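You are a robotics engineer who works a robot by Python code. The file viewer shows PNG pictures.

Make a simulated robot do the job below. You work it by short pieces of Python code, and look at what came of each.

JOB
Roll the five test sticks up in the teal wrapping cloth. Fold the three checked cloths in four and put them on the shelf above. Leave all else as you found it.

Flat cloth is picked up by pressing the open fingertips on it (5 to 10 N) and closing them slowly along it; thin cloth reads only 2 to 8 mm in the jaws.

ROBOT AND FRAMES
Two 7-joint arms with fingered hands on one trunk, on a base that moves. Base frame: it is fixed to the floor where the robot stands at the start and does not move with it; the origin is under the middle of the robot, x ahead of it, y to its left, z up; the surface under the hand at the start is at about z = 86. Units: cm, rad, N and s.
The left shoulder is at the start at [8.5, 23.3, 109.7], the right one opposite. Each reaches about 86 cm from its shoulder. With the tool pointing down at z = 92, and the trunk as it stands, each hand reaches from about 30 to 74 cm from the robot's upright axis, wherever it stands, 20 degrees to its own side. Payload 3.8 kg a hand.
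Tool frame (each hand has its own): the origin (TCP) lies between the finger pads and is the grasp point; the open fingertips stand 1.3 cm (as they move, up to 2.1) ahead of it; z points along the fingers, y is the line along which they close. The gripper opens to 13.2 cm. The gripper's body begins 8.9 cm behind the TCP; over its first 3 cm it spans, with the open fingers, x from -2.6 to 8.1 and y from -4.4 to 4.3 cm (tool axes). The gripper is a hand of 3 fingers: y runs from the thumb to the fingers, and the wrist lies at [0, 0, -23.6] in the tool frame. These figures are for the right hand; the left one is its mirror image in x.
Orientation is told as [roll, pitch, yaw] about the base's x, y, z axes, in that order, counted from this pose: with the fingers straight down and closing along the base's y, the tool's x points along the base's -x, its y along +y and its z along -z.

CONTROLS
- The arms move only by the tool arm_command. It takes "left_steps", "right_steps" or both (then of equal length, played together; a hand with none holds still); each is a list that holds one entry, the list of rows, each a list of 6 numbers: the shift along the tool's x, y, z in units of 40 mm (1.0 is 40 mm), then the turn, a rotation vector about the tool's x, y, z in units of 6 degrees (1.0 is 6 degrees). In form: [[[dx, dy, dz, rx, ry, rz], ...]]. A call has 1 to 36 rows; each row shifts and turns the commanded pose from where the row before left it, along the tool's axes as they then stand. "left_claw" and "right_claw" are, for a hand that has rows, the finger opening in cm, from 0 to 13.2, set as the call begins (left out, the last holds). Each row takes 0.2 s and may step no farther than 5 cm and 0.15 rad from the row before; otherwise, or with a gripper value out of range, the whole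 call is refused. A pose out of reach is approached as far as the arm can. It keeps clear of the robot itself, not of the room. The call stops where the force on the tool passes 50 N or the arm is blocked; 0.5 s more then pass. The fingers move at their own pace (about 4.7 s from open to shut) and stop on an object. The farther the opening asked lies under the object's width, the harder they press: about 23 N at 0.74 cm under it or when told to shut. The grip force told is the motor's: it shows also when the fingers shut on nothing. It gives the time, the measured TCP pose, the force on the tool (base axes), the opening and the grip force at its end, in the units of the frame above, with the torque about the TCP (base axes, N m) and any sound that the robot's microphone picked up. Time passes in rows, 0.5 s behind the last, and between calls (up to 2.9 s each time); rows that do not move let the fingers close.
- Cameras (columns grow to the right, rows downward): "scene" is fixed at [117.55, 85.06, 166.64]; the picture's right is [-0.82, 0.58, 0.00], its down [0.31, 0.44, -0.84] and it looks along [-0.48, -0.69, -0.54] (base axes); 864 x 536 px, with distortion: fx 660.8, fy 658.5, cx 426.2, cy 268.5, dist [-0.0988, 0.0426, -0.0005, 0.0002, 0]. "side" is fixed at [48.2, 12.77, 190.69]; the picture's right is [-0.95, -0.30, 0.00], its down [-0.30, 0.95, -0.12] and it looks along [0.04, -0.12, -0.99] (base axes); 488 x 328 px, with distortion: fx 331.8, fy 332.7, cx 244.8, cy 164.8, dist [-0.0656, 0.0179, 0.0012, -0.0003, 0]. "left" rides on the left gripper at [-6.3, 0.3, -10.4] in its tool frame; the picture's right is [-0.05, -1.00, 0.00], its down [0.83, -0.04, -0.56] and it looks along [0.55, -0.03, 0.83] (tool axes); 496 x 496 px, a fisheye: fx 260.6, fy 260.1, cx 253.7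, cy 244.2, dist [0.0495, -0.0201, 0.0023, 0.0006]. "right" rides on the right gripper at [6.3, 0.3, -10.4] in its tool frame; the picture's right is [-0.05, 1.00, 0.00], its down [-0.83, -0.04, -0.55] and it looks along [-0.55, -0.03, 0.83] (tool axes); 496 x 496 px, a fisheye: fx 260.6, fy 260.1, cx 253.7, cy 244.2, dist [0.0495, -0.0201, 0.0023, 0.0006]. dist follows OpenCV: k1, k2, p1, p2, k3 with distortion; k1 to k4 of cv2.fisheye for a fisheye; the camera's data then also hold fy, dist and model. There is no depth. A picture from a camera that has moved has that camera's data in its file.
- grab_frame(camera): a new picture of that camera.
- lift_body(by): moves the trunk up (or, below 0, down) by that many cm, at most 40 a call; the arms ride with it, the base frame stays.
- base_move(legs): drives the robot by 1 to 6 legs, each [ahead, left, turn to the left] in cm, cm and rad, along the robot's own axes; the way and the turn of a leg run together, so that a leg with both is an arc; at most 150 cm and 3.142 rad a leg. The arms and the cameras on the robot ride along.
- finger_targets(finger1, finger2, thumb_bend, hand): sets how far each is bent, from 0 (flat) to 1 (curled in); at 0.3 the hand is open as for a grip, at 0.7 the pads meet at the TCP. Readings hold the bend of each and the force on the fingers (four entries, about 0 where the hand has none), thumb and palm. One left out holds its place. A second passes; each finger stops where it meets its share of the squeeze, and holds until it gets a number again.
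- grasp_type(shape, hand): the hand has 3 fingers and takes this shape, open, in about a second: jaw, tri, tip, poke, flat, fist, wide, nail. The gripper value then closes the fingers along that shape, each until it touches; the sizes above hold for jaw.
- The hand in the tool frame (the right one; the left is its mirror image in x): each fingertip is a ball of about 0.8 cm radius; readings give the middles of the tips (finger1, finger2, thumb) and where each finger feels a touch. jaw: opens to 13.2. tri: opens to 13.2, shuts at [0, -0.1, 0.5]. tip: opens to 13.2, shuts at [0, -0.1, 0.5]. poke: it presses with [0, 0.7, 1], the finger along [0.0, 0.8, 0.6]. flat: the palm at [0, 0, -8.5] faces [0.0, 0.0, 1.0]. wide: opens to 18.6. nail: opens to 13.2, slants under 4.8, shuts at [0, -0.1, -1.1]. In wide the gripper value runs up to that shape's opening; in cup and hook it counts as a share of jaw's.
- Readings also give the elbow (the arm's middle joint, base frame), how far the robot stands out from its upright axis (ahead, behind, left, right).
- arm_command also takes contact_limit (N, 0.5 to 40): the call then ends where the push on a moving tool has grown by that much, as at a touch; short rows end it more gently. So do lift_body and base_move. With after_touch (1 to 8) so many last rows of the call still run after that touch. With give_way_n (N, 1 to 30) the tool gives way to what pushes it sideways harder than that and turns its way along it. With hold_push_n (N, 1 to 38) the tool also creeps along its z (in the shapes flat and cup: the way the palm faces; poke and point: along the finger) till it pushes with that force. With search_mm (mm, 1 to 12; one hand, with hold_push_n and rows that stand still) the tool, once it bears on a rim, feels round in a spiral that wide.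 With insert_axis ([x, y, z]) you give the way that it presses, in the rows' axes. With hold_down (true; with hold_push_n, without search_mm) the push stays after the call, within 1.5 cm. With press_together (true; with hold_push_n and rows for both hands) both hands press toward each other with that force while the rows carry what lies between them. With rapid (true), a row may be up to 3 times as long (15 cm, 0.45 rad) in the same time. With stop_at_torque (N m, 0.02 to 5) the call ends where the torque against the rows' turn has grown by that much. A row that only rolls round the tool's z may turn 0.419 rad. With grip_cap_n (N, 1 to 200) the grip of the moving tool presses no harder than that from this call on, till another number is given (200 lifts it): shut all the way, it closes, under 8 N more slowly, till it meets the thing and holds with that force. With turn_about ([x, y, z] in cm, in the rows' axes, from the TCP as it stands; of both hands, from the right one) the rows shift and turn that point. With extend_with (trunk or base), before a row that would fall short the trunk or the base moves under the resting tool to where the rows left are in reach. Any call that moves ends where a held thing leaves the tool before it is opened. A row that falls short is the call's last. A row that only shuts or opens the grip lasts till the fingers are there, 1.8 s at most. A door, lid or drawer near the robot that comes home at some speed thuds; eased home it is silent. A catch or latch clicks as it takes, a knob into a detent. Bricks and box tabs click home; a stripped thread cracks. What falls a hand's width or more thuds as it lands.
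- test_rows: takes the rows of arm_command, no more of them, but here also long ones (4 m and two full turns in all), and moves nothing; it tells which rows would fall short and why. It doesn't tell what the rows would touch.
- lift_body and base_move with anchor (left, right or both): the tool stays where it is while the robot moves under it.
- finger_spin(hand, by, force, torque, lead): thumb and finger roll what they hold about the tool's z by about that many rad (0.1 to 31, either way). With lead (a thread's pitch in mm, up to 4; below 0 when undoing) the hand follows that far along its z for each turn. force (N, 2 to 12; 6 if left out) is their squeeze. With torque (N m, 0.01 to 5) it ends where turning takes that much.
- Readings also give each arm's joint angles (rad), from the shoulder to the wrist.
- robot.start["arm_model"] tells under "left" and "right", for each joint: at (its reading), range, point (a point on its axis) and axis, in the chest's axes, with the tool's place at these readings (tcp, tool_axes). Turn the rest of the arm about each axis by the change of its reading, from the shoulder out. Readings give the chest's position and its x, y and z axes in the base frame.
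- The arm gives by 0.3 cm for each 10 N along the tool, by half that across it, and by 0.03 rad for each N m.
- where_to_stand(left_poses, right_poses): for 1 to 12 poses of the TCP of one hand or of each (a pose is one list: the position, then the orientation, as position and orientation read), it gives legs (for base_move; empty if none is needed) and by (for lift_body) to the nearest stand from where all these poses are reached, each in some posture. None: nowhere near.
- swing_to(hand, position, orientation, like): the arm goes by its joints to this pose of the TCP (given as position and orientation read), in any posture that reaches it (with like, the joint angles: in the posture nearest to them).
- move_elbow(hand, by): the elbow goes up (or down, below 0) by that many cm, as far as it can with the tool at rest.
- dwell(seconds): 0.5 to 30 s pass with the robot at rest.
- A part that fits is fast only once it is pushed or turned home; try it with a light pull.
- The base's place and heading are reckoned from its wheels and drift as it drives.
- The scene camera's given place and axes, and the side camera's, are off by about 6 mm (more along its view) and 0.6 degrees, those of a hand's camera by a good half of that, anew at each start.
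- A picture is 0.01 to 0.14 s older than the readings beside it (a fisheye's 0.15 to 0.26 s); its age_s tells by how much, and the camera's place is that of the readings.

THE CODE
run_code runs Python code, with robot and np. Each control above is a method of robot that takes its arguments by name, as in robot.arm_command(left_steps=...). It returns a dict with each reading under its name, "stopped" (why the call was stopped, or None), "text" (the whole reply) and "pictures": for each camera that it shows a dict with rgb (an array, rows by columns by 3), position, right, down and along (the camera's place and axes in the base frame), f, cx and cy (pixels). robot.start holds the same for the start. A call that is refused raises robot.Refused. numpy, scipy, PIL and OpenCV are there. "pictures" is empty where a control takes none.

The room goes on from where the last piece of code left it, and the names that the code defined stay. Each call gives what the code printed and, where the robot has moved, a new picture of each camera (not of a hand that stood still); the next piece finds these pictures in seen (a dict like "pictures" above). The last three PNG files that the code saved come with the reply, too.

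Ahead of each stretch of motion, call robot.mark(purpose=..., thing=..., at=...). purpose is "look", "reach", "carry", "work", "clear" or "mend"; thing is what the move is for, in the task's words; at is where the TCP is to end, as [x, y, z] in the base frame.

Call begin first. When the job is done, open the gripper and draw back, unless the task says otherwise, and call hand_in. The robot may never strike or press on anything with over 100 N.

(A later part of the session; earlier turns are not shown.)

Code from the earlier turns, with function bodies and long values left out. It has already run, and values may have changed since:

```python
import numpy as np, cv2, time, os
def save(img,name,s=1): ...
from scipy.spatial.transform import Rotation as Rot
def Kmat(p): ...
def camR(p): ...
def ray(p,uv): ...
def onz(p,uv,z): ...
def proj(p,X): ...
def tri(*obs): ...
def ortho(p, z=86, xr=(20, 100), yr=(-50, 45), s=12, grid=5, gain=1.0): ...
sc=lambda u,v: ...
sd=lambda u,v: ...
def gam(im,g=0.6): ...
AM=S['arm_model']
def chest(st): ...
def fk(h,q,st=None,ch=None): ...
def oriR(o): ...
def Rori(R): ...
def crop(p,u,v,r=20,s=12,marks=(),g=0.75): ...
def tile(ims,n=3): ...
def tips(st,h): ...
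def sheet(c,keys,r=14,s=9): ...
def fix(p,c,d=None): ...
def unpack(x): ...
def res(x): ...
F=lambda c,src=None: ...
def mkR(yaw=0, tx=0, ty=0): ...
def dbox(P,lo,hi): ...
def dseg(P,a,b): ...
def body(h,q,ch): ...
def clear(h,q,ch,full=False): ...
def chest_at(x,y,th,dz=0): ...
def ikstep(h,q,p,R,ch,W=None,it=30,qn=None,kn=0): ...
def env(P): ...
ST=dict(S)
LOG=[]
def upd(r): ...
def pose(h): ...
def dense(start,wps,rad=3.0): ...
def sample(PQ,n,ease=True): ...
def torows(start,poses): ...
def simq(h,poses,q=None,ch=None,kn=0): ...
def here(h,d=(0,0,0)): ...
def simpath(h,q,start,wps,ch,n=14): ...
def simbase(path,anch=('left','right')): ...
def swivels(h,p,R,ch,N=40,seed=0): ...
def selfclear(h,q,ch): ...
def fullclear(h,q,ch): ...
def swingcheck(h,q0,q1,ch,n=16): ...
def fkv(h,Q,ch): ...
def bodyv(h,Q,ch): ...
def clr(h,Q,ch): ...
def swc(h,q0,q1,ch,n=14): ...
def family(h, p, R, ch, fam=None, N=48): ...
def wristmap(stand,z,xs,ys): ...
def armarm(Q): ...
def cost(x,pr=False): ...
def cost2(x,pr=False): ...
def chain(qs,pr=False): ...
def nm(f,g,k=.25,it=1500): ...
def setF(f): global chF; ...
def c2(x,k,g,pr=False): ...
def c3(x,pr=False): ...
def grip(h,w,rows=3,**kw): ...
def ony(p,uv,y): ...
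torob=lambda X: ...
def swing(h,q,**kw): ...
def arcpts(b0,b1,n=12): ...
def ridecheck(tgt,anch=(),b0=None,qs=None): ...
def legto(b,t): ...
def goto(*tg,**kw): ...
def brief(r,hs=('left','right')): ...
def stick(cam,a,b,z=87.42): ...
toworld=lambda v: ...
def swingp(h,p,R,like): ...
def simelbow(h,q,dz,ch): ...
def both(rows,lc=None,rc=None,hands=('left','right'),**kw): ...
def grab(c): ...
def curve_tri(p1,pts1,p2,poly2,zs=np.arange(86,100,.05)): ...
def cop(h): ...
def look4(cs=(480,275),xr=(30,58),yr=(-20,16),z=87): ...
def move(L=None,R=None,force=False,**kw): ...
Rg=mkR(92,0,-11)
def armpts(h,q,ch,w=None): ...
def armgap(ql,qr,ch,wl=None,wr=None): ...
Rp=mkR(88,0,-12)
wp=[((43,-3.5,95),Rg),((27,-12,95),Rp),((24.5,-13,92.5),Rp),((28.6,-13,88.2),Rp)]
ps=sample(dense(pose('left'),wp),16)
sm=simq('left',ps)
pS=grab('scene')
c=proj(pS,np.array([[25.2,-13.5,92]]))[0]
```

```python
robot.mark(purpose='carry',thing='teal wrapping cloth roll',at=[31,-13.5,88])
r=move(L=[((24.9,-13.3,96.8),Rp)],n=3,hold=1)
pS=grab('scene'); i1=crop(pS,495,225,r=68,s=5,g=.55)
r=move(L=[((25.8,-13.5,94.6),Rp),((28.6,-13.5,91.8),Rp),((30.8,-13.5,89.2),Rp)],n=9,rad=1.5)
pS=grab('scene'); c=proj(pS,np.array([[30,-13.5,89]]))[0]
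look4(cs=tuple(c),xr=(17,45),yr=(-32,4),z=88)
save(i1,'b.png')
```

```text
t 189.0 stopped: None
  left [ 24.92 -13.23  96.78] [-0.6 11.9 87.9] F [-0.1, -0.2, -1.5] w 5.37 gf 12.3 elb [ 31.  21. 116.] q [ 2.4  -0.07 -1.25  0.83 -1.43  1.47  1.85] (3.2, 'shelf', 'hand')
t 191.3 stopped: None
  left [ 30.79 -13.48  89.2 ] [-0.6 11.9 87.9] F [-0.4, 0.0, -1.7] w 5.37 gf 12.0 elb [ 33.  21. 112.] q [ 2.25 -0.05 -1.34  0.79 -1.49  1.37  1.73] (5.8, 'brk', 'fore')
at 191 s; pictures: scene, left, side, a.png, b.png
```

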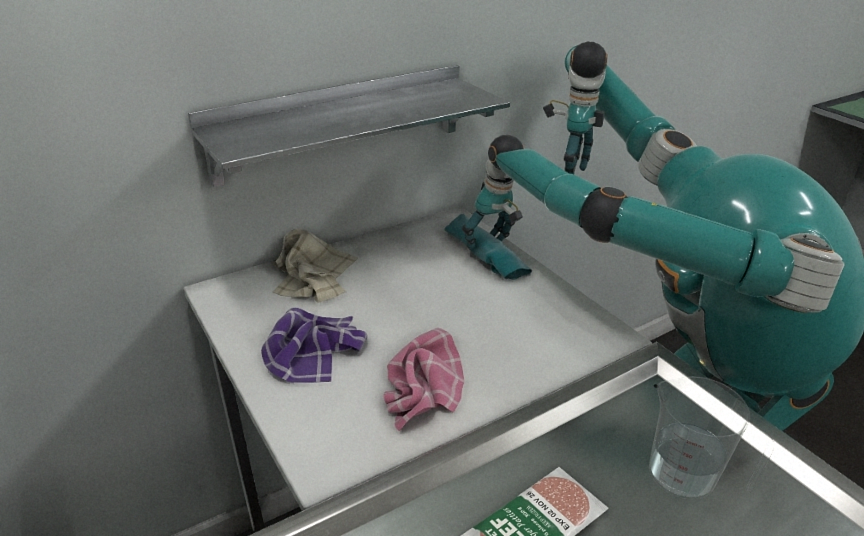

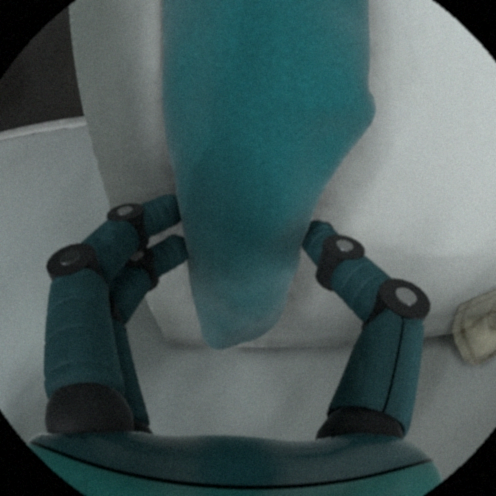

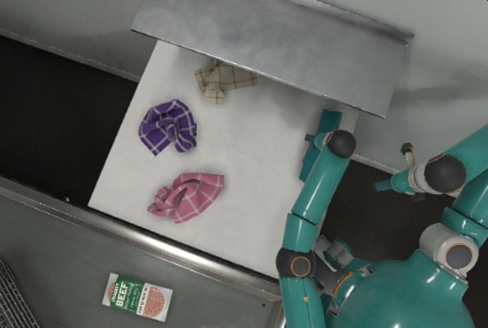

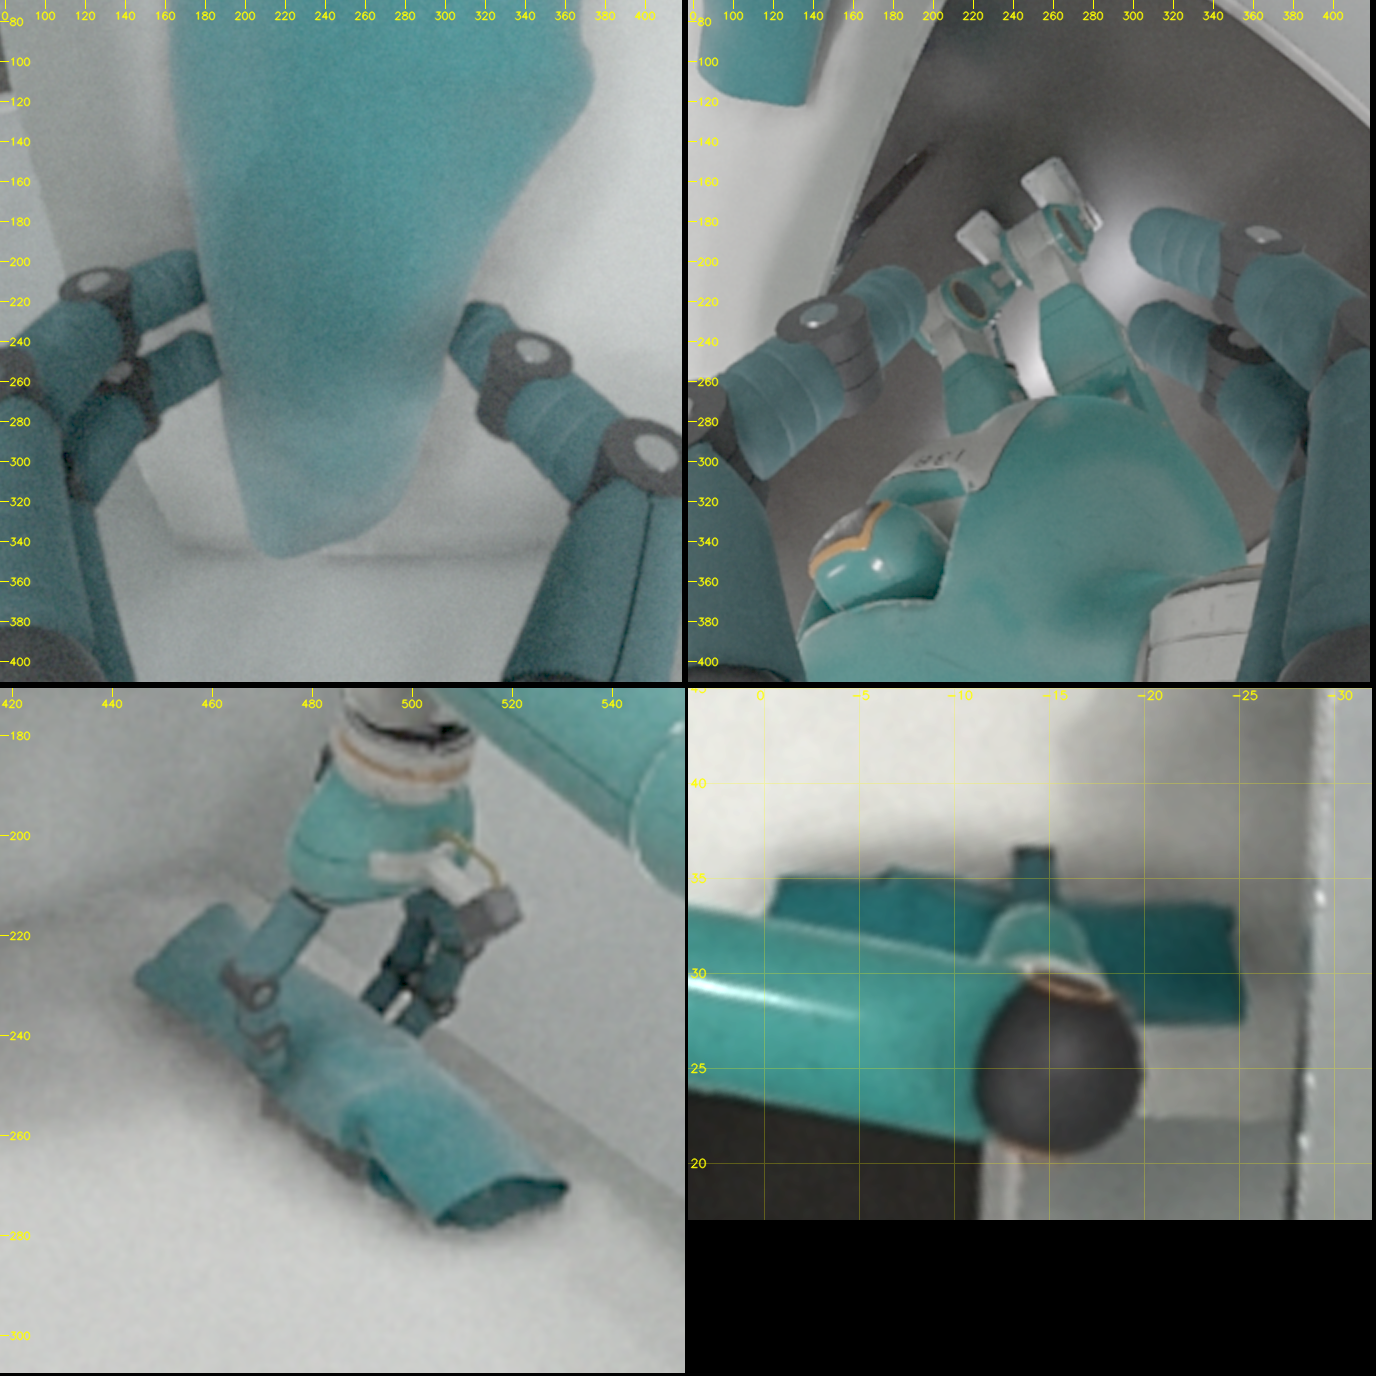

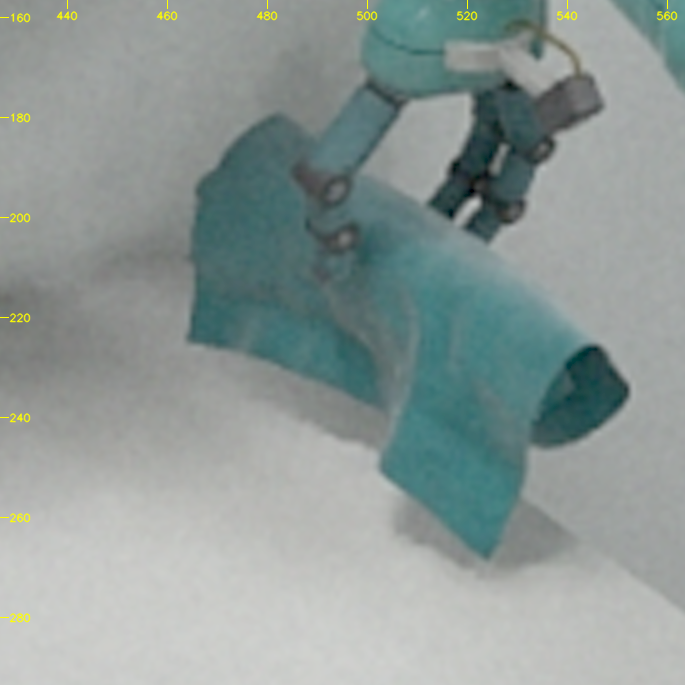

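```python
r=move(L=[((31.1,-13.5,87.85),Rp)],n=3,contact_limit=3)
robot.mark(purpose='clear',thing='teal wrapping cloth roll',at=[36,0,97])
r=grip('left',7.4,rows=4)
r=move(L=[((31.2,-12.8,92.5),Rp),((36,0,97),mkR(85,0,-4))],n=7)
pS=grab('scene'); c=proj(pS,np.array([[31,-13.5,87]]))[0]
look4(cs=tuple(c),xr=(17,45),yr=(-32,4),z=87)
```

```text
t 192.8 stopped: stopped in row 3 (left hand): the force on the tool changed by as much as was asked; the commanded pose now lies on the row's line, as far along as the tool got
  left [ 31.11 -13.5   88.03] [ 0.1 12.1 88. ] F [-0.6, -0.2, 0.1] w 5.36 gf 11.9 elb [ 34.  21. 111.] q [ 2.22 -0.05 -1.35  0.78 -1.49  1.35  1.72] (6.6, 'brk', 'fore')
t 194.3 stopped: None
  left [ 31.12 -13.5   88.04] [ 0.1 12.  88. ] F [-0.3, -0.1, 0.4] w 7.5 gf 0.1 elb [ 34.  21. 111.] q [ 2.22 -0.05 -1.34  0.78 -1.49  1.35  1.72] (6.5, 'brk', 'fore')
t 196.1 stopped: None
  left [35.95  0.04 97.  ] [-0.8  4.2 84.9] F [-0.4, -0.6, -0.3] w 7.51 gf 0.0 elb [ 43.  31. 117.] q [ 2.27  0.4  -1.28  1.35 -1.37  1.59  1.83] (13.8, 'beak', 'upper')
at 196 s; pictures: scene, left, side, a.png
```

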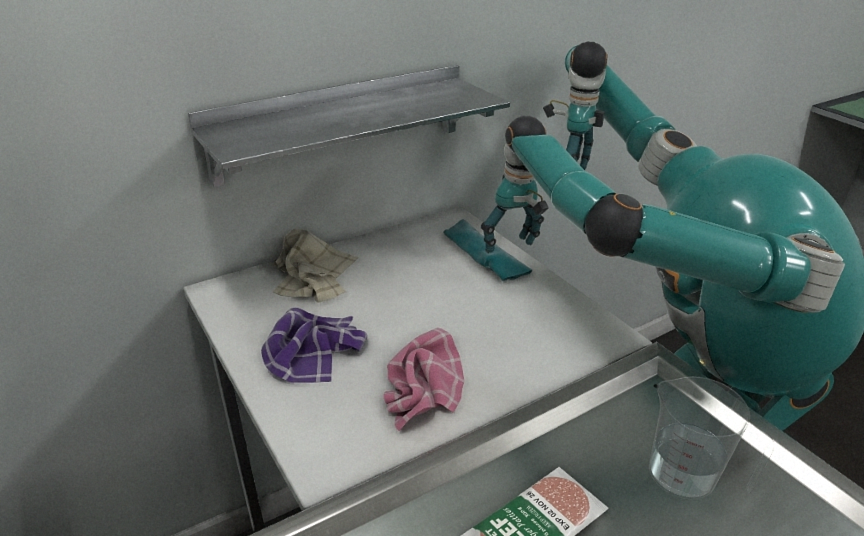

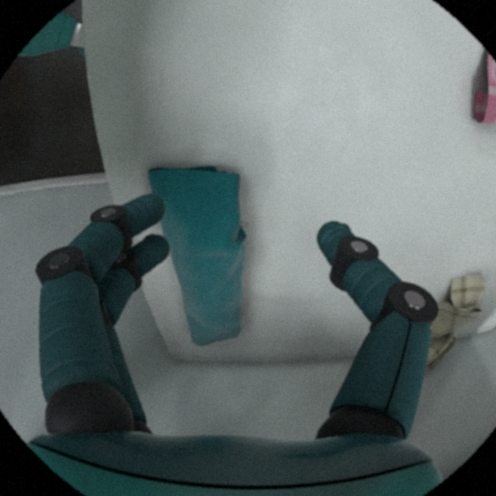

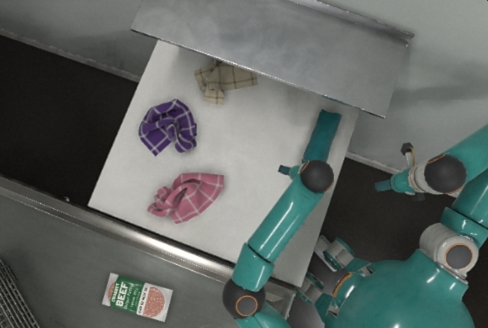

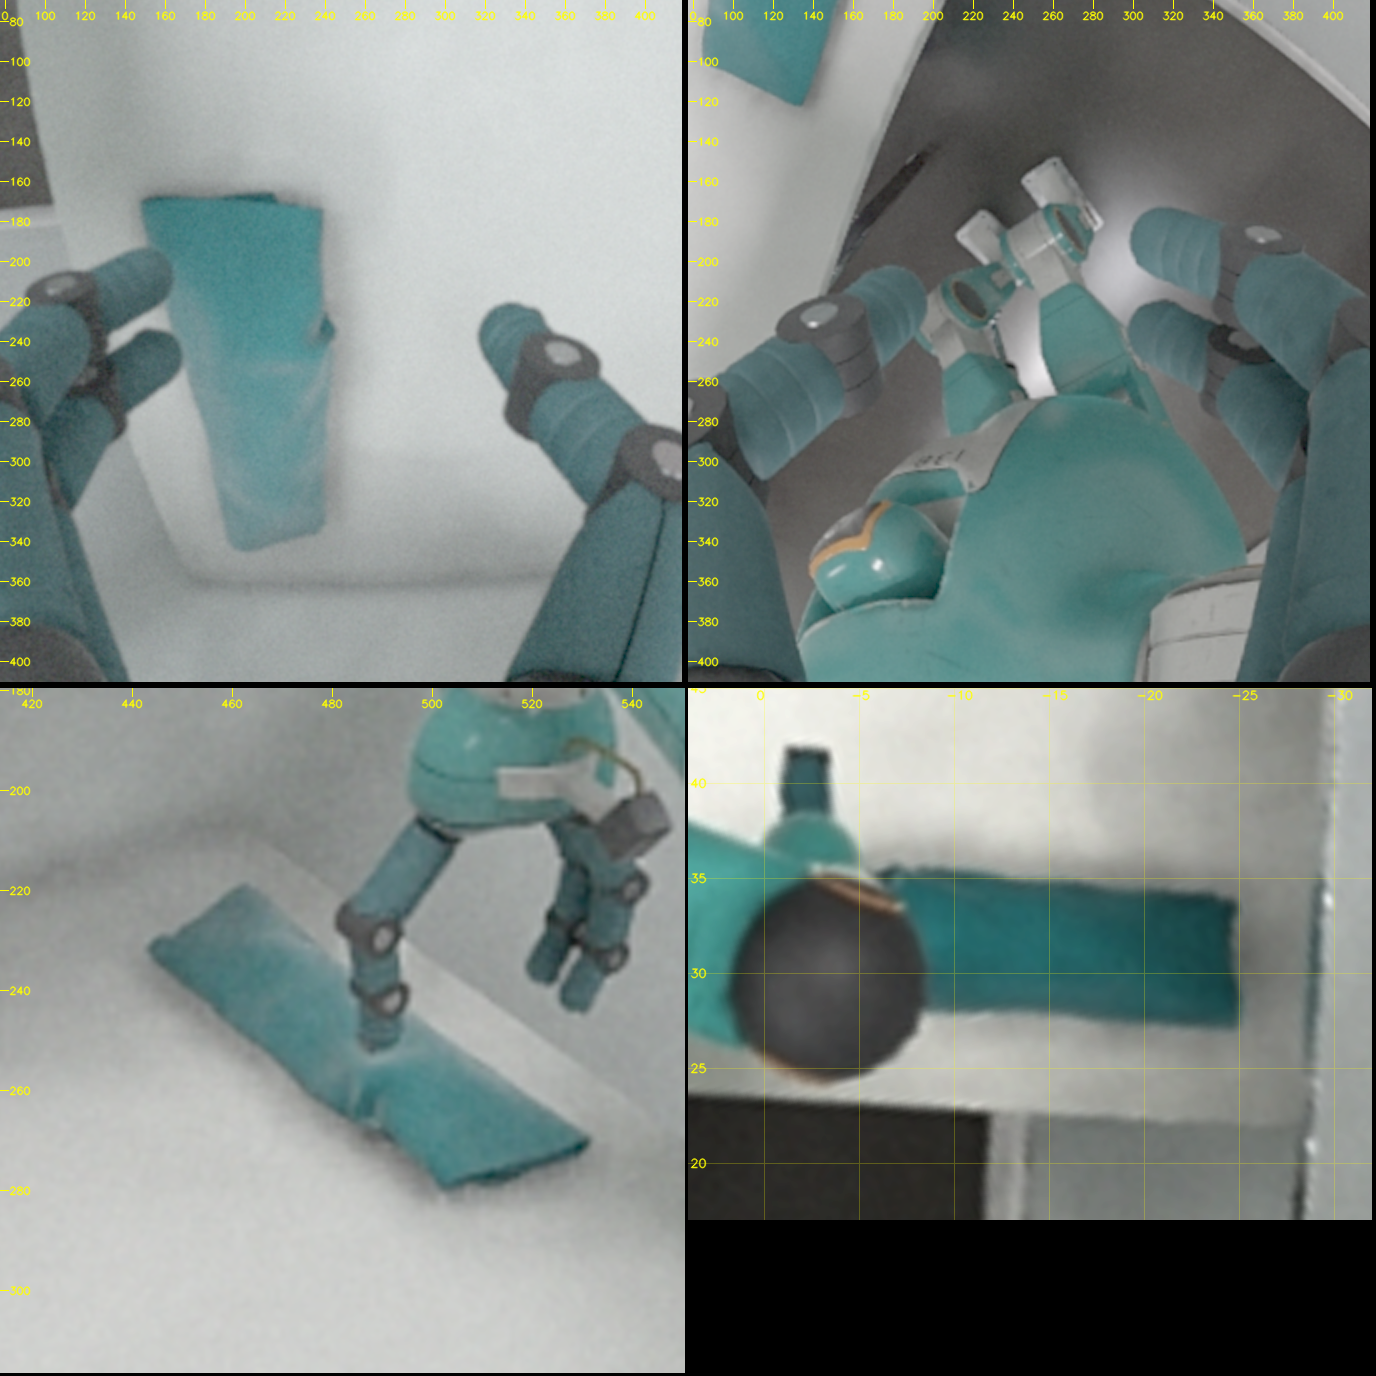

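```python
def avg(c,n=6):
    ps=[grab(c) for _ in range(n)]; p=dict(ps[0]); p['rgb']=np.mean([q['rgb'].astype(float) for q in ps],0).round().astype(np.uint8); return p
pS=avg('scene'); pD=avg('side')
save(tile([crop(pS,425,380,r=56,s=6,g=.6),ortho(pD,87,(52,82),(0,30),22,gain=1.2),ortho(pS,87,(52,82),(0,30),22,gain=1.5),crop(pS,315,345,r=56,s=6,g=.5)],2),'a.png')
print([k for k in robot.start.keys()])
print(robot.start['text'][:3000])
```

```text
['stopped', 'text', 'time', 'left_position', 'left_orientation', 'left_force', 'left_ft_torque', 'left_grip_width', 'left_grip_force', 'left_shape', 'left_bend', 'left_finger forces', 'left_fingertips', 'left_joint angles', 'left_elbow', 'right_position', 'right_orientation', 'right_force', 'right_ft_torque', 'right_grip_width', 'right_grip_force', 'right_shape', 'right_bend', 'right_finger forces', 'right_fingertips', 'right_joint angles', 'right_elbow', 'trunk travel left (down, up)', 'robot x, y, heading', 'stands out', 'chest position', 'chest axes', 'pictures', 'arm_model', "left joints allow a turn about the tool's z of", "right joints allow a turn about the tool's z of"]
time: 0.0
left_position: [47.29, 18.12, 104.42]
left_orientation: [0.0, 0.002, 0.0]
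left_force: [0.0, 0.0, 0.0]
left_ft_torque: [0.0, 0.0, 0.0]
left_grip_width: 13.19
left_grip_force: 0.1
left_shape: jaw
left_bend: [0.3, 0.3, 0.3]
left_finger forces: [0.1, 0.0, 0.0, 0.1, 0.0, 0.0]
left_fingertips: [[-1.2, 7.4, 0.58], [1.15, 7.45, 0.47], [0.04, -7.49, 0.49]]
left_joint angles: [2.368, 1.265, -1.44, 1.796, -1.117, 1.698, -0.504]
left_elbow: [30.79, 42.5, 122.99]
right_position: [56.31, -9.77, 94.64]
right_orientation: [0.007, 0.004, 0.0]
right_force: [0.0, 0.0, 0.0]
right_ft_torque: [0.0, 0.0, 0.0]
right_grip_width: 13.19
right_grip_force: 0.0
right_shape: jaw
right_bend: [0.3, 0.3, 0.3]
right_finger forces: [0.0, 0.0, 0.0, 0.0, 0.0, 0.0]
right_fingertips: [[1.18, 7.42, 0.54], [-1.17, 7.41, 0.55], [-0.03, -7.45, 0.41]]
right_joint angles: [2.707, -0.305, 2.379, 1.431, 1.208, 1.463, 1.14]
right_elbow: [28.29, -0.01, 120.7]
trunk travel left (down, up): [-38.2, 9.9]
robot x, y, heading: [-0.11, -0.17, -0.006]
stands out: [61.0, 28.0, 49.0, 31.0]
chest position: [3.92, -0.01, 108.17]
chest axes: [[0.8989, 0.0, -0.4382], [0.0, 1.0, 0.0], [0.4382, 0.0, 0.8989]]
at 196 s; pictures: a.png
```

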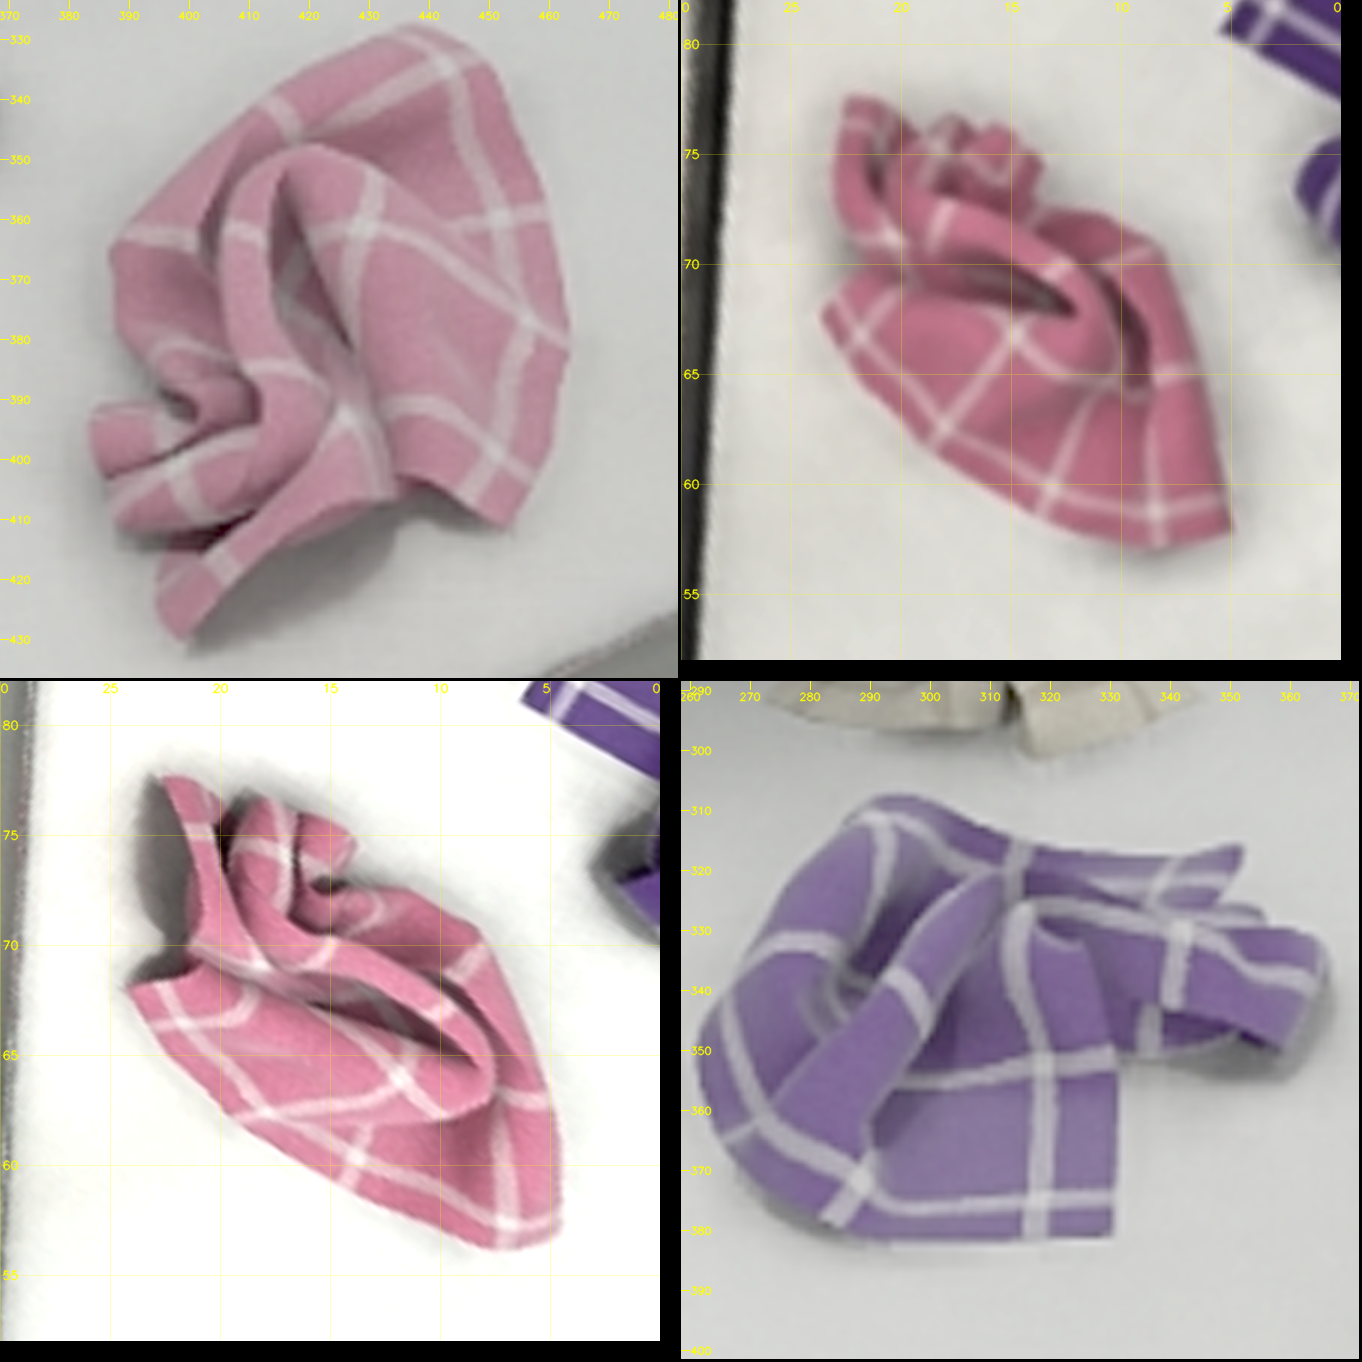

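```python
def Rl(yaw,az=0,tilt=0):
    # yaw about z, then the fingers lean by tilt (deg) toward azimuth az (deg)
    a=np.radians(az); return mkR(yaw,tilt*np.cos(a),tilt*np.sin(a))
def simseq(h,q,wps,ch,n=6,verbose=False):
    q=np.array(q,float); cur=fk(h,q,ch=ch)[:2]; out=[]
    for p,R in wps:
        L=max(np.linalg.norm(np.array(p)-cur[0]),30*np.linalg.norm(Rot.from_matrix(R@cur[1].T).as_rotvec()))
        ps=sample(dense(cur,[(p,R)]),max(2,int(L/3.5)+1),False); sm=simq(h,ps,q,ch); q=sm[-1][0]; cur=(np.array(p,float),R)
        lo,hi=np.array(AM[h]['range']).T; mg=min(np.minimum(s[0]-lo,hi-s[0]).min() for s in sm)
        out.append((min(s[2] for s in sm),round(max(s[1] for s in sm),1),round(mg,2),q))
        if verbose: print('  ',h[0],np.round(p,1),out[-1][:3],q.round(2),fk(h,q,ch=ch)[2][3].round(0))
    return out
def foldseq(c,al,L=26):
    d=np.array([np.cos(np.radians(al)),np.sin(np.radians(al)),0]); e=np.array([-d[1],d[0],0]); c=np.array([*c,0.]); Z=np.array([0,0,1.]); o={}
    for h,sg in(('left',1),('right',-1)):
        b=c+sg*(L/2-2.3)*e; y=al+90
        o[h]=[(b+Z*104,Rl(y,al,15)),(b+d*(L/2-2)+Z*(86+L+1),Rl(y,al,40)),(b-d*(L/2-2)+Z*88.5,Rl(y,al,20)),(b+Z*93,Rl(y)),(b+Z*87.5,Rl(y)),(b+d*5+Z*102,Rl(y,al,15)),(b-d*9+Z*88.5,Rl(y,al,25))]
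    return o
import time; t0=time.time()
for st,c,al in [((0.01,32.26,-0.452),(50,11),-20),((0.5,37,-0.62),(49,10.5),-25),((0.3,36,-0.5),(50,11),-20),((0.3,40,-0.55),(49,11),-20)]:
    ch=chest_at(*st); o=foldseq(c,al); print(st,c,al)
    for h in o: simseq(h,ST[h+'_joint angles'],o[h],ch,verbose=True)
print(time.time()-t0)
```

```text
(0.01, 32.26, -0.452) (50, 11) -20
   l [ 53.7  21.1 104. ] ((10.0, 'beak', 'upper'), 0.0, np.float64(0.31)) [ 2.22  1.11 -1.23  1.78 -1.45  1.69  1.29] [ 48.  52. 120.]
   l [ 64.   17.3 113. ] ((10.4, 'beak', 'upper'), 0.0, np.float64(0.33)) [ 2.31  1.07 -1.26  1.62 -1.82  1.57  1.15] [ 48.  51. 122.]
   l [43.3 24.8 88.5] ((5.9, 'beak', 'upper'), 0.0, np.float64(0.12)) [ 1.99  1.12 -1.36  2.39 -1.81  1.53  1.84] [ 50.  54. 114.]
   l [53.7 21.1 93. ] ((6.3, 'beak', 'upper'), 0.0, np.float64(0.28)) [ 2.04  1.03 -1.32  1.66 -1.39  1.61  1.19] [ 50.  51. 115.]
   l [53.7 21.1 87.5] ((5.0, 'beak', 'upper'), 0.0, np.float64(0.45)) [ 1.96  1.02 -1.36  1.68 -1.46  1.52  1.2 ] [ 50.  51. 112.]
   l [ 58.4  19.3 102. ] ((5.9, 'beak', 'upper'), 0.0, np.float64(0.37)) [ 2.19  1.05 -1.29  1.61 -1.51  1.63  1.16] [ 49.  51. 119.]
   l [45.2 24.1 88.5] ((6.2, 'beak', 'upper'), 0.0, np.float64(0.12)) [ 2.01  1.12 -1.41  2.39 -1.91  1.52  1.85] [ 50.  54. 114.]
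   r [ 46.3   0.9 104. ] ((-0.3, 'shelf', 'fore'), 0.0, np.float64(0.18)) [ 2.21  0.95 -1.2   1.64 -1.49  1.67  1.09] [ 18. -15. 119.]
   r [ 56.7  -2.8 113. ] ((-0.1, 'shelf', 'fore'), 0.0, np.float64(0.36)) [ 2.3   0.91 -1.22  1.46 -1.81  1.48  0.98] [ 19. -13. 122.]
   r [36.   4.7 88.5] ((0.2, 'shelf', 'fore'), 0.0, np.float64(0.22)) [ 1.97  1.06 -1.33  2.29 -1.83  1.48  1.6 ] [ 15. -19. 113.]
   r [46.3  0.9 93. ] ((0.2, 'shelf', 'fore'), 0.0, np.float64(0.38)) [ 2.07  0.85 -1.31  1.48 -1.42  1.63  0.99] [ 21. -14. 114.]
   r [46.3  0.9 87.5] ((1.3, 'shelf', 'fore'), 0.0, np.float64(0.42)) [ 1.99  0.84 -1.34  1.51 -1.48  1.54  1.  ] [ 21. -15. 112.]
   r [ 51.   -0.8 102. ] ((-1.2, 'shelf', 'fore'), 0.0, np.float64(0.4)) [ 2.2   0.87 -1.27  1.44 -1.53  1.61  0.96] [ 20. -14. 119.]
   r [37.9  4.  88.5] ((-1.1, 'shelf', 'fore'), 0.0, np.float64(0.22)) [ 1.99  1.06 -1.38  2.29 -1.93  1.45  1.62] [ 15. -19. 114.]
(0.5, 37, -0.62) (49, 10.5) -25
   l [ 53.5  20.2 104. ] ((8.8, 'beak', 'upper'), 0.0, np.float64(0.3)) [ 2.2   1.2  -1.23  1.82 -1.45  1.71  1.31] [ 52.  52. 120.]
   l [ 63.5  15.5 113. ] ((9.1, 'beak', 'upper'), 0.0, np.float64(0.31)) [ 2.29  1.16 -1.25  1.66 -1.82  1.59  1.17] [ 51.  50. 122.]
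   l [43.6 24.8 88.5] ((5.6, 'beak', 'upper'), 0.0, np.float64(0.09)) [ 1.97  1.21 -1.35  2.42 -1.8   1.54  1.86] [ 53.  53. 114.]
   l [53.5 20.2 93. ] ((5.8, 'beak', 'upper'), 0.0, np.float64(0.25)) [ 2.02  1.13 -1.31  1.7  -1.38  1.6   1.21] [ 53.  50. 115.]
   l [53.5 20.2 87.5] ((4.7, 'beak', 'upper'), 0.0, np.float64(0.45)) [ 1.94  1.12 -1.35  1.73 -1.46  1.51  1.22] [ 53.  50. 113.]
   l [ 58.1  18.1 102. ] ((5.6, 'beak', 'upper'), 0.0, np.float64(0.36)) [ 2.17  1.15 -1.28  1.65 -1.51  1.64  1.18] [ 52.  50. 119.]
   l [45.4 24.  88.5] ((5.7, 'beak', 'upper'), 0.0, np.float64(0.09)) [ 1.99  1.21 -1.41  2.42 -1.91  1.53  1.88] [ 53.  53. 114.]
   r [ 44.5   0.8 104. ] ((5.1, 'shelf', 'fore'), 0.0, np.float64(0.18)) [ 2.24  0.83 -1.22  1.51 -1.5   1.65  1.  ] [ 14. -11. 120.]
   r [ 54.4  -3.8 113. ] ((5.4, 'shelf', 'fore'), 0.0, np.float64(0.39)) [ 2.32  0.78 -1.23  1.32 -1.8   1.42  0.9 ] [ 15.  -9. 122.]
   r [34.5  5.5 88.5] ((5.6, 'shelf', 'fore'), 0.0, np.float64(0.32)) [ 1.99  0.98 -1.34  2.19 -1.83  1.45  1.51] [  9. -15. 113.]
   r [44.5  0.8 93. ] ((4.6, 'shelf', 'fore'), 0.0, np.float64(0.38)) [ 2.1   0.72 -1.32  1.32 -1.42  1.63  0.89] [ 17. -10. 114.]
   r [44.5  0.8 87.5] ((5.2, 'shelf', 'fore'), 0.0, np.float64(0.42)) [ 2.02  0.7  -1.36  1.35 -1.48  1.55  0.9 ] [ 17. -10. 112.]
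   r [ 49.   -1.3 102. ] ((4.3, 'shelf', 'fore'), 0.0, np.float64(0.42)) [ 2.23  0.74 -1.29  1.28 -1.53  1.58  0.86] [ 16.  -9. 119.]
   r [36.3  4.6 88.5] ((4.4, 'shelf', 'fore'), 0.0, np.float64(0.32)) [ 2.02  0.98 -1.41  2.19 -1.92  1.4   1.54] [ 10. -15. 114.]
(0.3, 36, -0.5) (50, 11) -20
   l [ 53.7  21.1 104. ] ((9.6, 'beak', 'upper'), 0.0, np.float64(0.31)) [ 2.23  1.06 -1.25  1.73 -1.46  1.7   1.33] [ 49.  52. 120.]
   l [ 64.   17.3 113. ] ((10.0, 'beak', 'upper'), 0.0, np.float64(0.32)) [ 2.33  1.03 -1.29  1.57 -1.83  1.58  1.19] [ 49.  51. 123.]
   l [43.3 24.8 88.5] ((5.8, 'beak', 'upper'), 0.0, np.float64(0.18)) [ 2.02  1.06 -1.38  2.33 -1.8   1.55  1.89] [ 51.  53. 114.]
   l [53.7 21.1 93. ] ((6.1, 'beak', 'upper'), 0.0, np.float64(0.34)) [ 2.05  1.   -1.32  1.61 -1.39  1.61  1.23] [ 51.  51. 115.]
   l [53.7 21.1 87.5] ((4.7, 'beak', 'upper'), 0.0, np.float64(0.44)) [ 1.97  0.98 -1.36  1.63 -1.46  1.52  1.24] [ 51.  51. 112.]
   l [ 58.4  19.3 102. ] ((5.6, 'beak', 'upper'), 0.0, np.float64(0.37)) [ 2.2   1.01 -1.3   1.56 -1.52  1.64  1.19] [ 50.  51. 119.]
   l [45.2 24.1 88.5] ((6.1, 'beak', 'upper'), 0.0, np.float64(0.18)) [ 2.04  1.06 -1.43  2.33 -1.9   1.54  1.9 ] [ 51.  53. 115.]
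   r [ 46.3   0.9 104. ] ((2.5, 'shelf', 'fore'), 0.0, np.float64(0.18)) [ 2.2   0.95 -1.2   1.57 -1.5   1.66  0.98] [ 16. -12. 119.]
   r [ 56.7  -2.8 113. ] ((2.7, 'shelf', 'fore'), 0.0, np.float64(0.38)) [ 2.28  0.89 -1.2   1.39 -1.81  1.44  0.87] [ 17. -11. 121.]
   r [36.   4.7 88.5] ((2.7, 'shelf', 'fore'), 0.0, np.float64(0.26)) [ 1.93  1.11 -1.31  2.25 -1.83  1.45  1.45] [ 12. -17. 113.]
   r [46.3  0.9 93. ] ((2.6, 'shelf', 'fore'), 0.0, np.float64(0.37)) [ 2.06  0.83 -1.3   1.39 -1.43  1.64  0.87] [ 19. -11. 114.]
   r [46.3  0.9 87.5] ((3.4, 'shelf', 'fore'), 0.0, np.float64(0.41)) [ 1.98  0.82 -1.34  1.42 -1.49  1.55  0.88] [ 19. -12. 111.]
   r [ 51.   -0.8 102. ] ((1.9, 'shelf', 'fore'), 0.0, np.float64(0.41)) [ 2.2   0.85 -1.27  1.35 -1.54  1.6   0.85] [ 19. -11. 118.]
   r [37.9  4.  88.5] ((1.9, 'shelf', 'fore'), 0.0, np.float64(0.26)) [ 1.96  1.11 -1.36  2.25 -1.93  1.4   1.48] [ 12. -17. 113.]
(0.3, 40, -0.55) (49, 11) -20
   l [ 52.7  21.1 104. ] ((9.4, 'beak', 'upper'), 0.0, np.float64(0.3)) [ 2.25  1.02 -1.26  1.69 -1.47  1.7   1.38] [ 50.  52. 121.]
   l [ 63.   17.3 113. ] ((9.8, 'beak', 'upper'), 0.0, np.float64(0.31)) [ 2.35  0.99 -1.32  1.53 -1.83  1.59  1.23] [ 49.  51. 123.]
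   l [42.3 24.8 88.5] ((5.9, 'beak', 'upper'), 0.0, np.float64(0.24)) [ 2.04  0.99 -1.39  2.27 -1.79  1.56  1.95] [ 52.  52. 114.]
   l [52.7 21.1 93. ] ((6.1, 'beak', 'upper'), 0.0, np.float64(0.39)) [ 2.06  0.95 -1.33  1.57 -1.39  1.61  1.28] [ 51.  51. 115.]
   l [52.7 21.1 87.5] ((4.6, 'beak', 'upper'), 0.0, np.float64(0.44)) [ 1.98  0.94 -1.37  1.59 -1.46  1.52  1.29] [ 52.  51. 112.]
   l [ 57.4  19.3 102. ] ((5.6, 'beak', 'upper'), 0.0, np.float64(0.36)) [ 2.22  0.97 -1.31  1.52 -1.52  1.64  1.24] [ 50.  51. 119.]
   l [44.2 24.1 88.5] ((6.2, 'beak', 'upper'), 0.0, np.float64(0.25)) [ 2.07  0.99 -1.45  2.27 -1.88  1.56  1.96] [ 52.  52. 115.]
   r [ 45.3   0.9 104. ] ((5.6, 'shelf', 'fore'), 0.0, np.float64(0.18)) [ 2.18  0.95 -1.19  1.51 -1.51  1.66  0.86] [ 14.  -9. 119.]
   r [ 55.7  -2.8 113. ] ((5.9, 'shelf', 'fore'), 0.0, np.float64(0.39)) [ 2.26  0.89 -1.18  1.32 -1.8   1.4   0.77] [ 15.  -7. 121.]
   r [35.   4.7 88.5] ((5.9, 'shelf', 'fore'), 0.0, np.float64(0.3)) [ 1.9   1.17 -1.29  2.21 -1.82  1.41  1.31] [  7. -14. 112.]
   r [45.3  0.9 93. ] ((5.5, 'shelf', 'fore'), 0.0, np.float64(0.36)) [ 2.06  0.83 -1.3   1.32 -1.44  1.65  0.76] [ 17.  -8. 114.]
   r [45.3  0.9 87.5] ((6.2, 'shelf', 'fore'), 0.0, np.float64(0.4)) [ 1.98  0.82 -1.33  1.35 -1.49  1.56  0.77] [ 17.  -8. 111.]
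   r [ 50.   -0.8 102. ] ((5.3, 'shelf', 'fore'), 0.0, np.float64(0.42)) [ 2.18  0.85 -1.26  1.28 -1.54  1.59  0.73] [ 17.  -7. 118.]
   r [36.9  4.  88.5] ((5.1, 'shelf', 'fore'), 0.0, np.float64(0.3)) [ 1.92  1.17 -1.34  2.21 -1.92  1.35  1.34] [  7. -14. 113.]
0.5379714965820312
at 196 s; pictures: none, as the robot has not moved
```

```python
FST=(-0.3,37.5,-0.58)
qs=ridecheck(FST)
def sideuv(x,y,z=87): return proj(pD,np.array([[x,y,z]]))[0]
def o2w(px,py,xr,yr,s): return xr[1]-py/s, yr[1]-px/s
def pair(cS,cD):
    return tri((pS,cS),(pD,sideuv(*cD)))
cs=lambda x,y,u0=425,v0=380,r=56,s=6:(u0-r+x/s-.5,v0-r+y/s-.5)
od=lambda x,y:o2w(x-681,y,(52,82),(0,30),22)
for nm,a,b in[('A',(511,529),(821,317)),('l1 near A',(488,458),(860,336)),('x(2,1)',(521,318),(946,427)),('x(2,2)',(357,230),(1014,338)),('x(3,1)',(503,216),(1053,492)),('x(4,1)',(443,66),(1157,518)),('AD',(400,474),(862,277)),('foldB',(404,27),(1233,529))]:
    print(nm,pair(cs(*a),od(*b)))
```

```text
left [9.6 9.6 9.6 9.6 9.6 9.6 9.6 9.6 9.6 9.6 9.6 9.6 9.6] [31.1  1.  97.2] [ 2.27  0.4  -1.28  1.35 -1.37  1.59  1.83]
  right [ 5.5  6.   6.5  7.   7.5  8.   8.5  9.   9.5 10.1 10.6 11.2 11.7] [  9.   -0.3 106.6] [ 2.15  1.78 -0.88  2.36 -0.8   1.85  0.3 ]
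A (array([67.62, 23.77, 86.42]), [0.11, 0.11])
l1 near A (array([66.76, 21.82, 87.06]), [0.06, 0.06])
x(2,1) (array([62.61, 17.89, 87.22]), [0.07, 0.07])
x(2,2) (array([66.17, 14.72, 90.08]), [0.13, 0.13])
x(3,1) (array([59.71, 13.1 , 86.3 ]), [0.01, 0.01])
x(4,1) (array([58.39,  8.35, 88.38]), [0.1, 0.1])
AD (array([69.43, 21.57, 87.7 ]), [0.22, 0.22])
foldB (array([57.79,  5.05, 87.56]), [0.15, 0.15])
at 196 s; pictures: none, as the robot has not moved
```

```python
for i,(h,q0,ps,q1,c0,c1) in enumerate(LOG):
    p,R=ps[-1]
    if p[2]<88.3 and i>20: print(i,h,p.round(2),'yaw',np.degrees(Rori(R))[2].round(1),'thumb lower by deg',np.degrees(np.arcsin(R[2,1])).round(2),'x tilt',np.degrees(np.arcsin(R[2,0])).round(2))
print(ST['left_shape'],ST['right_shape'],ST['left_fingertips'],ST['right_fingertips'])
```

```text
23 left [56.7   2.57 87.66] yaw 87.0 thumb lower by deg -0.4 x tilt 4.81
24 right [ 55.23 -10.4   87.66] yaw 86.0 thumb lower by deg -0.51 x tilt 4.98
25 left [56.61  2.57 87.45] yaw 87.0 thumb lower by deg 2.94 x tilt 1.16
26 right [ 55.19 -10.38  87.65] yaw 86.0 thumb lower by deg 2.89 x tilt 1.7
27 left [56.76  2.49 87.42] yaw 87.0 thumb lower by deg 1.15 x tilt 1.06
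28 right [ 55.32 -10.38  87.68] yaw 86.0 thumb lower by deg 1.39 x tilt 1.6
33 left [54.97  2.3  87.7 ] yaw 87.0 thumb lower by deg 2.14 x tilt 1.11
41 left [32.91  6.22 87.75] yaw 82.0 thumb lower by deg 1.98 x tilt 0.28
42 right [30.59 -5.98 88.  ] yaw 82.0 thumb lower by deg 1.98 x tilt 0.28
46 left [33.5  6.2 87.7] yaw 92.0 thumb lower by deg 1.0 x tilt -0.03
47 left [33.52  6.14 87.43] yaw 92.0 thumb lower by deg 0.3 x tilt -0.01
53 left [54.    5.8  87.65] yaw 94.0 thumb lower by deg 0.07 x tilt 1.0
54 right [55.3  -5.3  87.75] yaw 94.0 thumb lower by deg -0.86 x tilt 2.06
60 left [45.4 -2.8 87.7] yaw 92.0 thumb lower by deg 0.38 x tilt 10.99
65 left [ 31.1  -13.5   87.85] yaw 88.0 thumb lower by deg -0.42 x tilt 11.99
tip jaw [[-1.27, 4.5, 0.61], [1.21, 4.47, 0.62], [0.0, -4.6, 0.41]] [[1.22, 3.03, 0.5], [-1.21, 3.05, 0.5], [-0.07, -3.2, 0.4]]
at 196 s; pictures: none, as the robot has not moved
```

```python
def Rpin(h,yaw,dl=None):
    dl={'left':.8,'right':1.5}[h] if dl is None else dl
    return mkR(yaw)@Rot.from_euler('x',-dl,degrees=True).as_matrix()
robot.mark(purpose='reach',thing='pink checked cloth',at=[66.2,19.8,87.6])
r=goto(FST)
Ra=Rpin('left',145)
r=move(L=[((60,16,97),Rpin('left',135)),((66.2,19.8,92.5),Ra)],lc=4.0,step=4)
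def tipmarks(p,h,z=86.3,d=(0,0,0)):
    T=tips(ST,h)+np.array(d); T[:,2]=z; return proj(p,T)
pL=avg('left',3); pS2=avg('scene',3); pD2=avg('side',3)
A=np.array([[67.62,23.77,86.42],[66.76,21.82,87.06],[62.61,17.89,87.22],[66.17,14.72,90.08]])
save(tile([crop(pL,248,200,r=170,s=2,g=.6,marks=list(tipmarks(pL,'left',86.8))+list(proj(pL,A))),crop(pS2,435,370,r=68,s=5,g=.6,marks=proj(pS2,tips(ST,'left')))],2),'a.png')
print(tips(ST,'left').round(2))
```

```text
base [-0.2   37.7   -0.581] chest [3.22, 35.35, 108.07]
t 197.5 stopped: None
  left [31.36  1.02 97.  ] [-0.7  4.  77.7] F [-0.4, -0.6, 0.1] w 7.51 gf 0.1 elb [ 42.  30. 117.] q [ 2.27  0.4  -1.28  1.34 -1.37  1.59  1.82] (12.9, 'beak', 'upper')
  right [  9.25  -0.32 106.52] [ -0.1  -0.3 111.1] F [-0.2, -0.4, -0.2] w 4.45 gf 0.0 elb [-14. -16. 120.] q [ 2.15  1.78 -0.88  2.36 -0.8   1.85  0.3 ] (11.7, 'wall', 'upper')
t 200.4 stopped: None
  left [66.2  19.83 92.46] [  0.6  -0.2 145.1] F [-0.5, -0.6, 0.2] w 3.86 gf 0.1 elb [ 51.  46. 114.] q [ 2.05  0.91 -1.38  1.01 -1.41  1.63  2.1 ] (5.9, 'beak', 'upper')
[[63.65 18.2  91.89]
 [65.63 16.87 91.91]
 [67.87 22.26 91.98]]
at 200 s; pictures: scene, right, left, side, a.png
```

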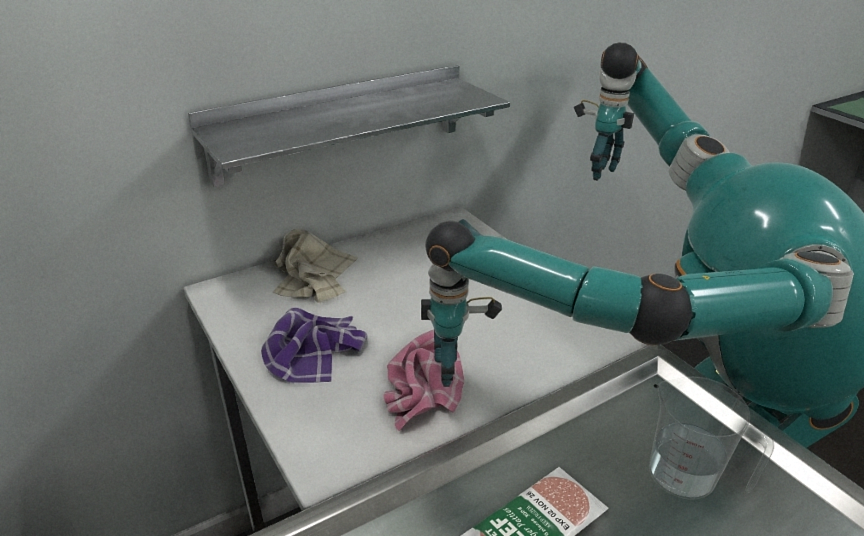

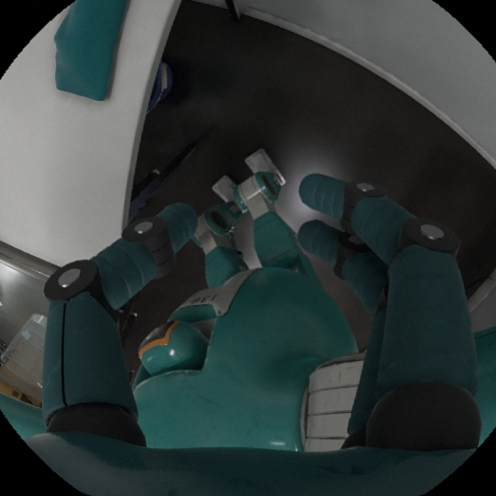

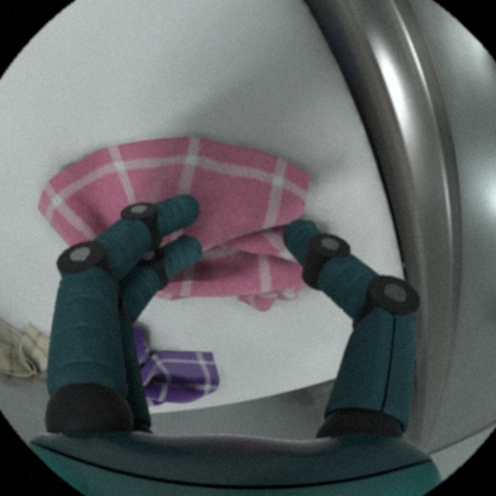

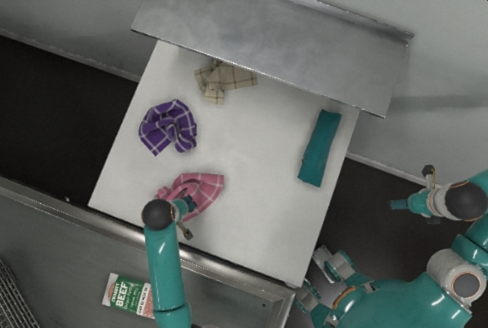

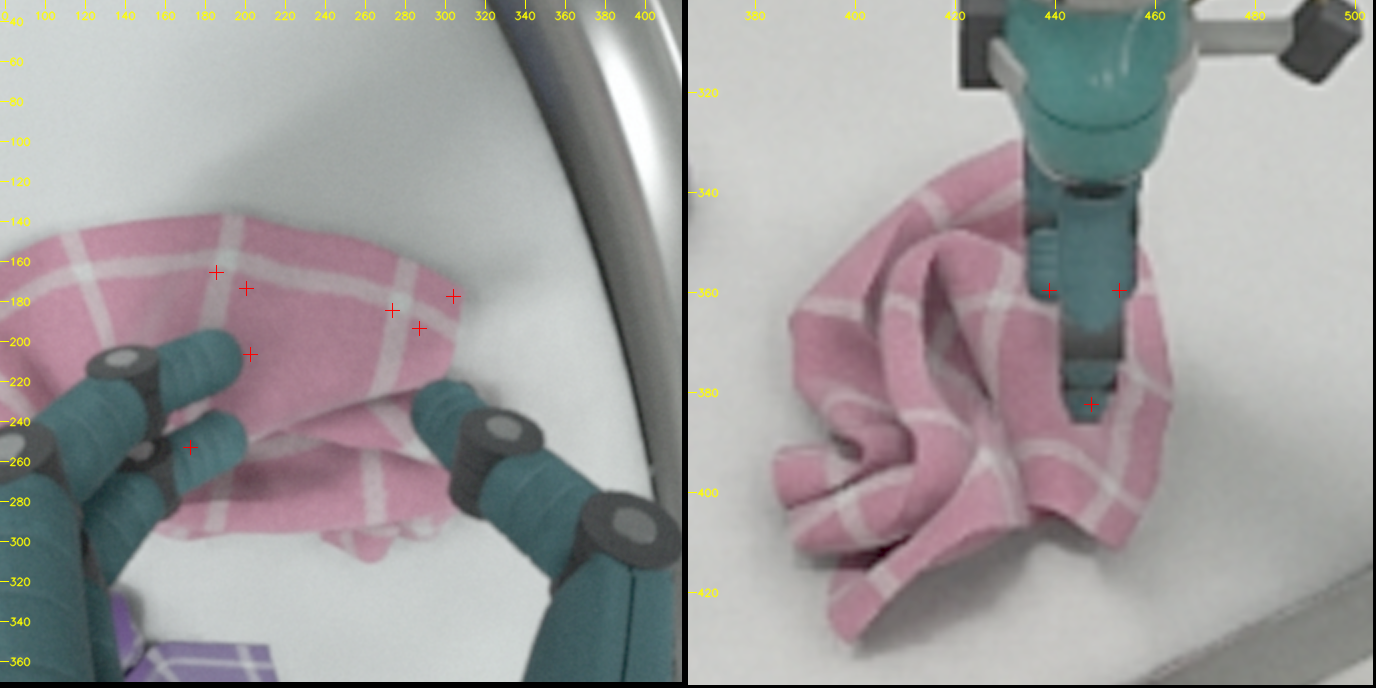

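```python
r=move(L=[((65.85,20.3,87.75),Ra)],n=4,grip_cap_n=25)
r=both(4,hands=('left',),hold_push_n=8); print('cop',cop('left'),ST['left_finger forces'])
pL=grab('left'); i1=crop(pL,248,230,r=120,s=3,g=.6)
save(i1,'a.png')
```

```text
t 201.5 stopped: None
  left [65.81 20.19 87.71] [  1.    0.3 145. ] F [-0.1, -0.5, -0.1] w 3.86 gf 0.0 elb [ 52.  47. 112.] q [ 1.97  0.94 -1.39  1.1  -1.44  1.53  2.13] (4.3, 'beak', 'upper')
t 202.5 stopped: None
  left [65.84 20.19 87.42] [  1.2   0.5 145. ] F [-0.4, 0.2, 8.7] w 3.96 gf 0.0 elb [ 52.  47. 112.] q [ 1.96  0.94 -1.39  1.1  -1.44  1.52  2.13] (4.2, 'beak', 'upper')
cop [ 0.03 -0.26] [0.1, 0.0, 0.0, 0.1, 0.0, 0.1]
at 203 s; pictures: scene, left, side, a.png
```

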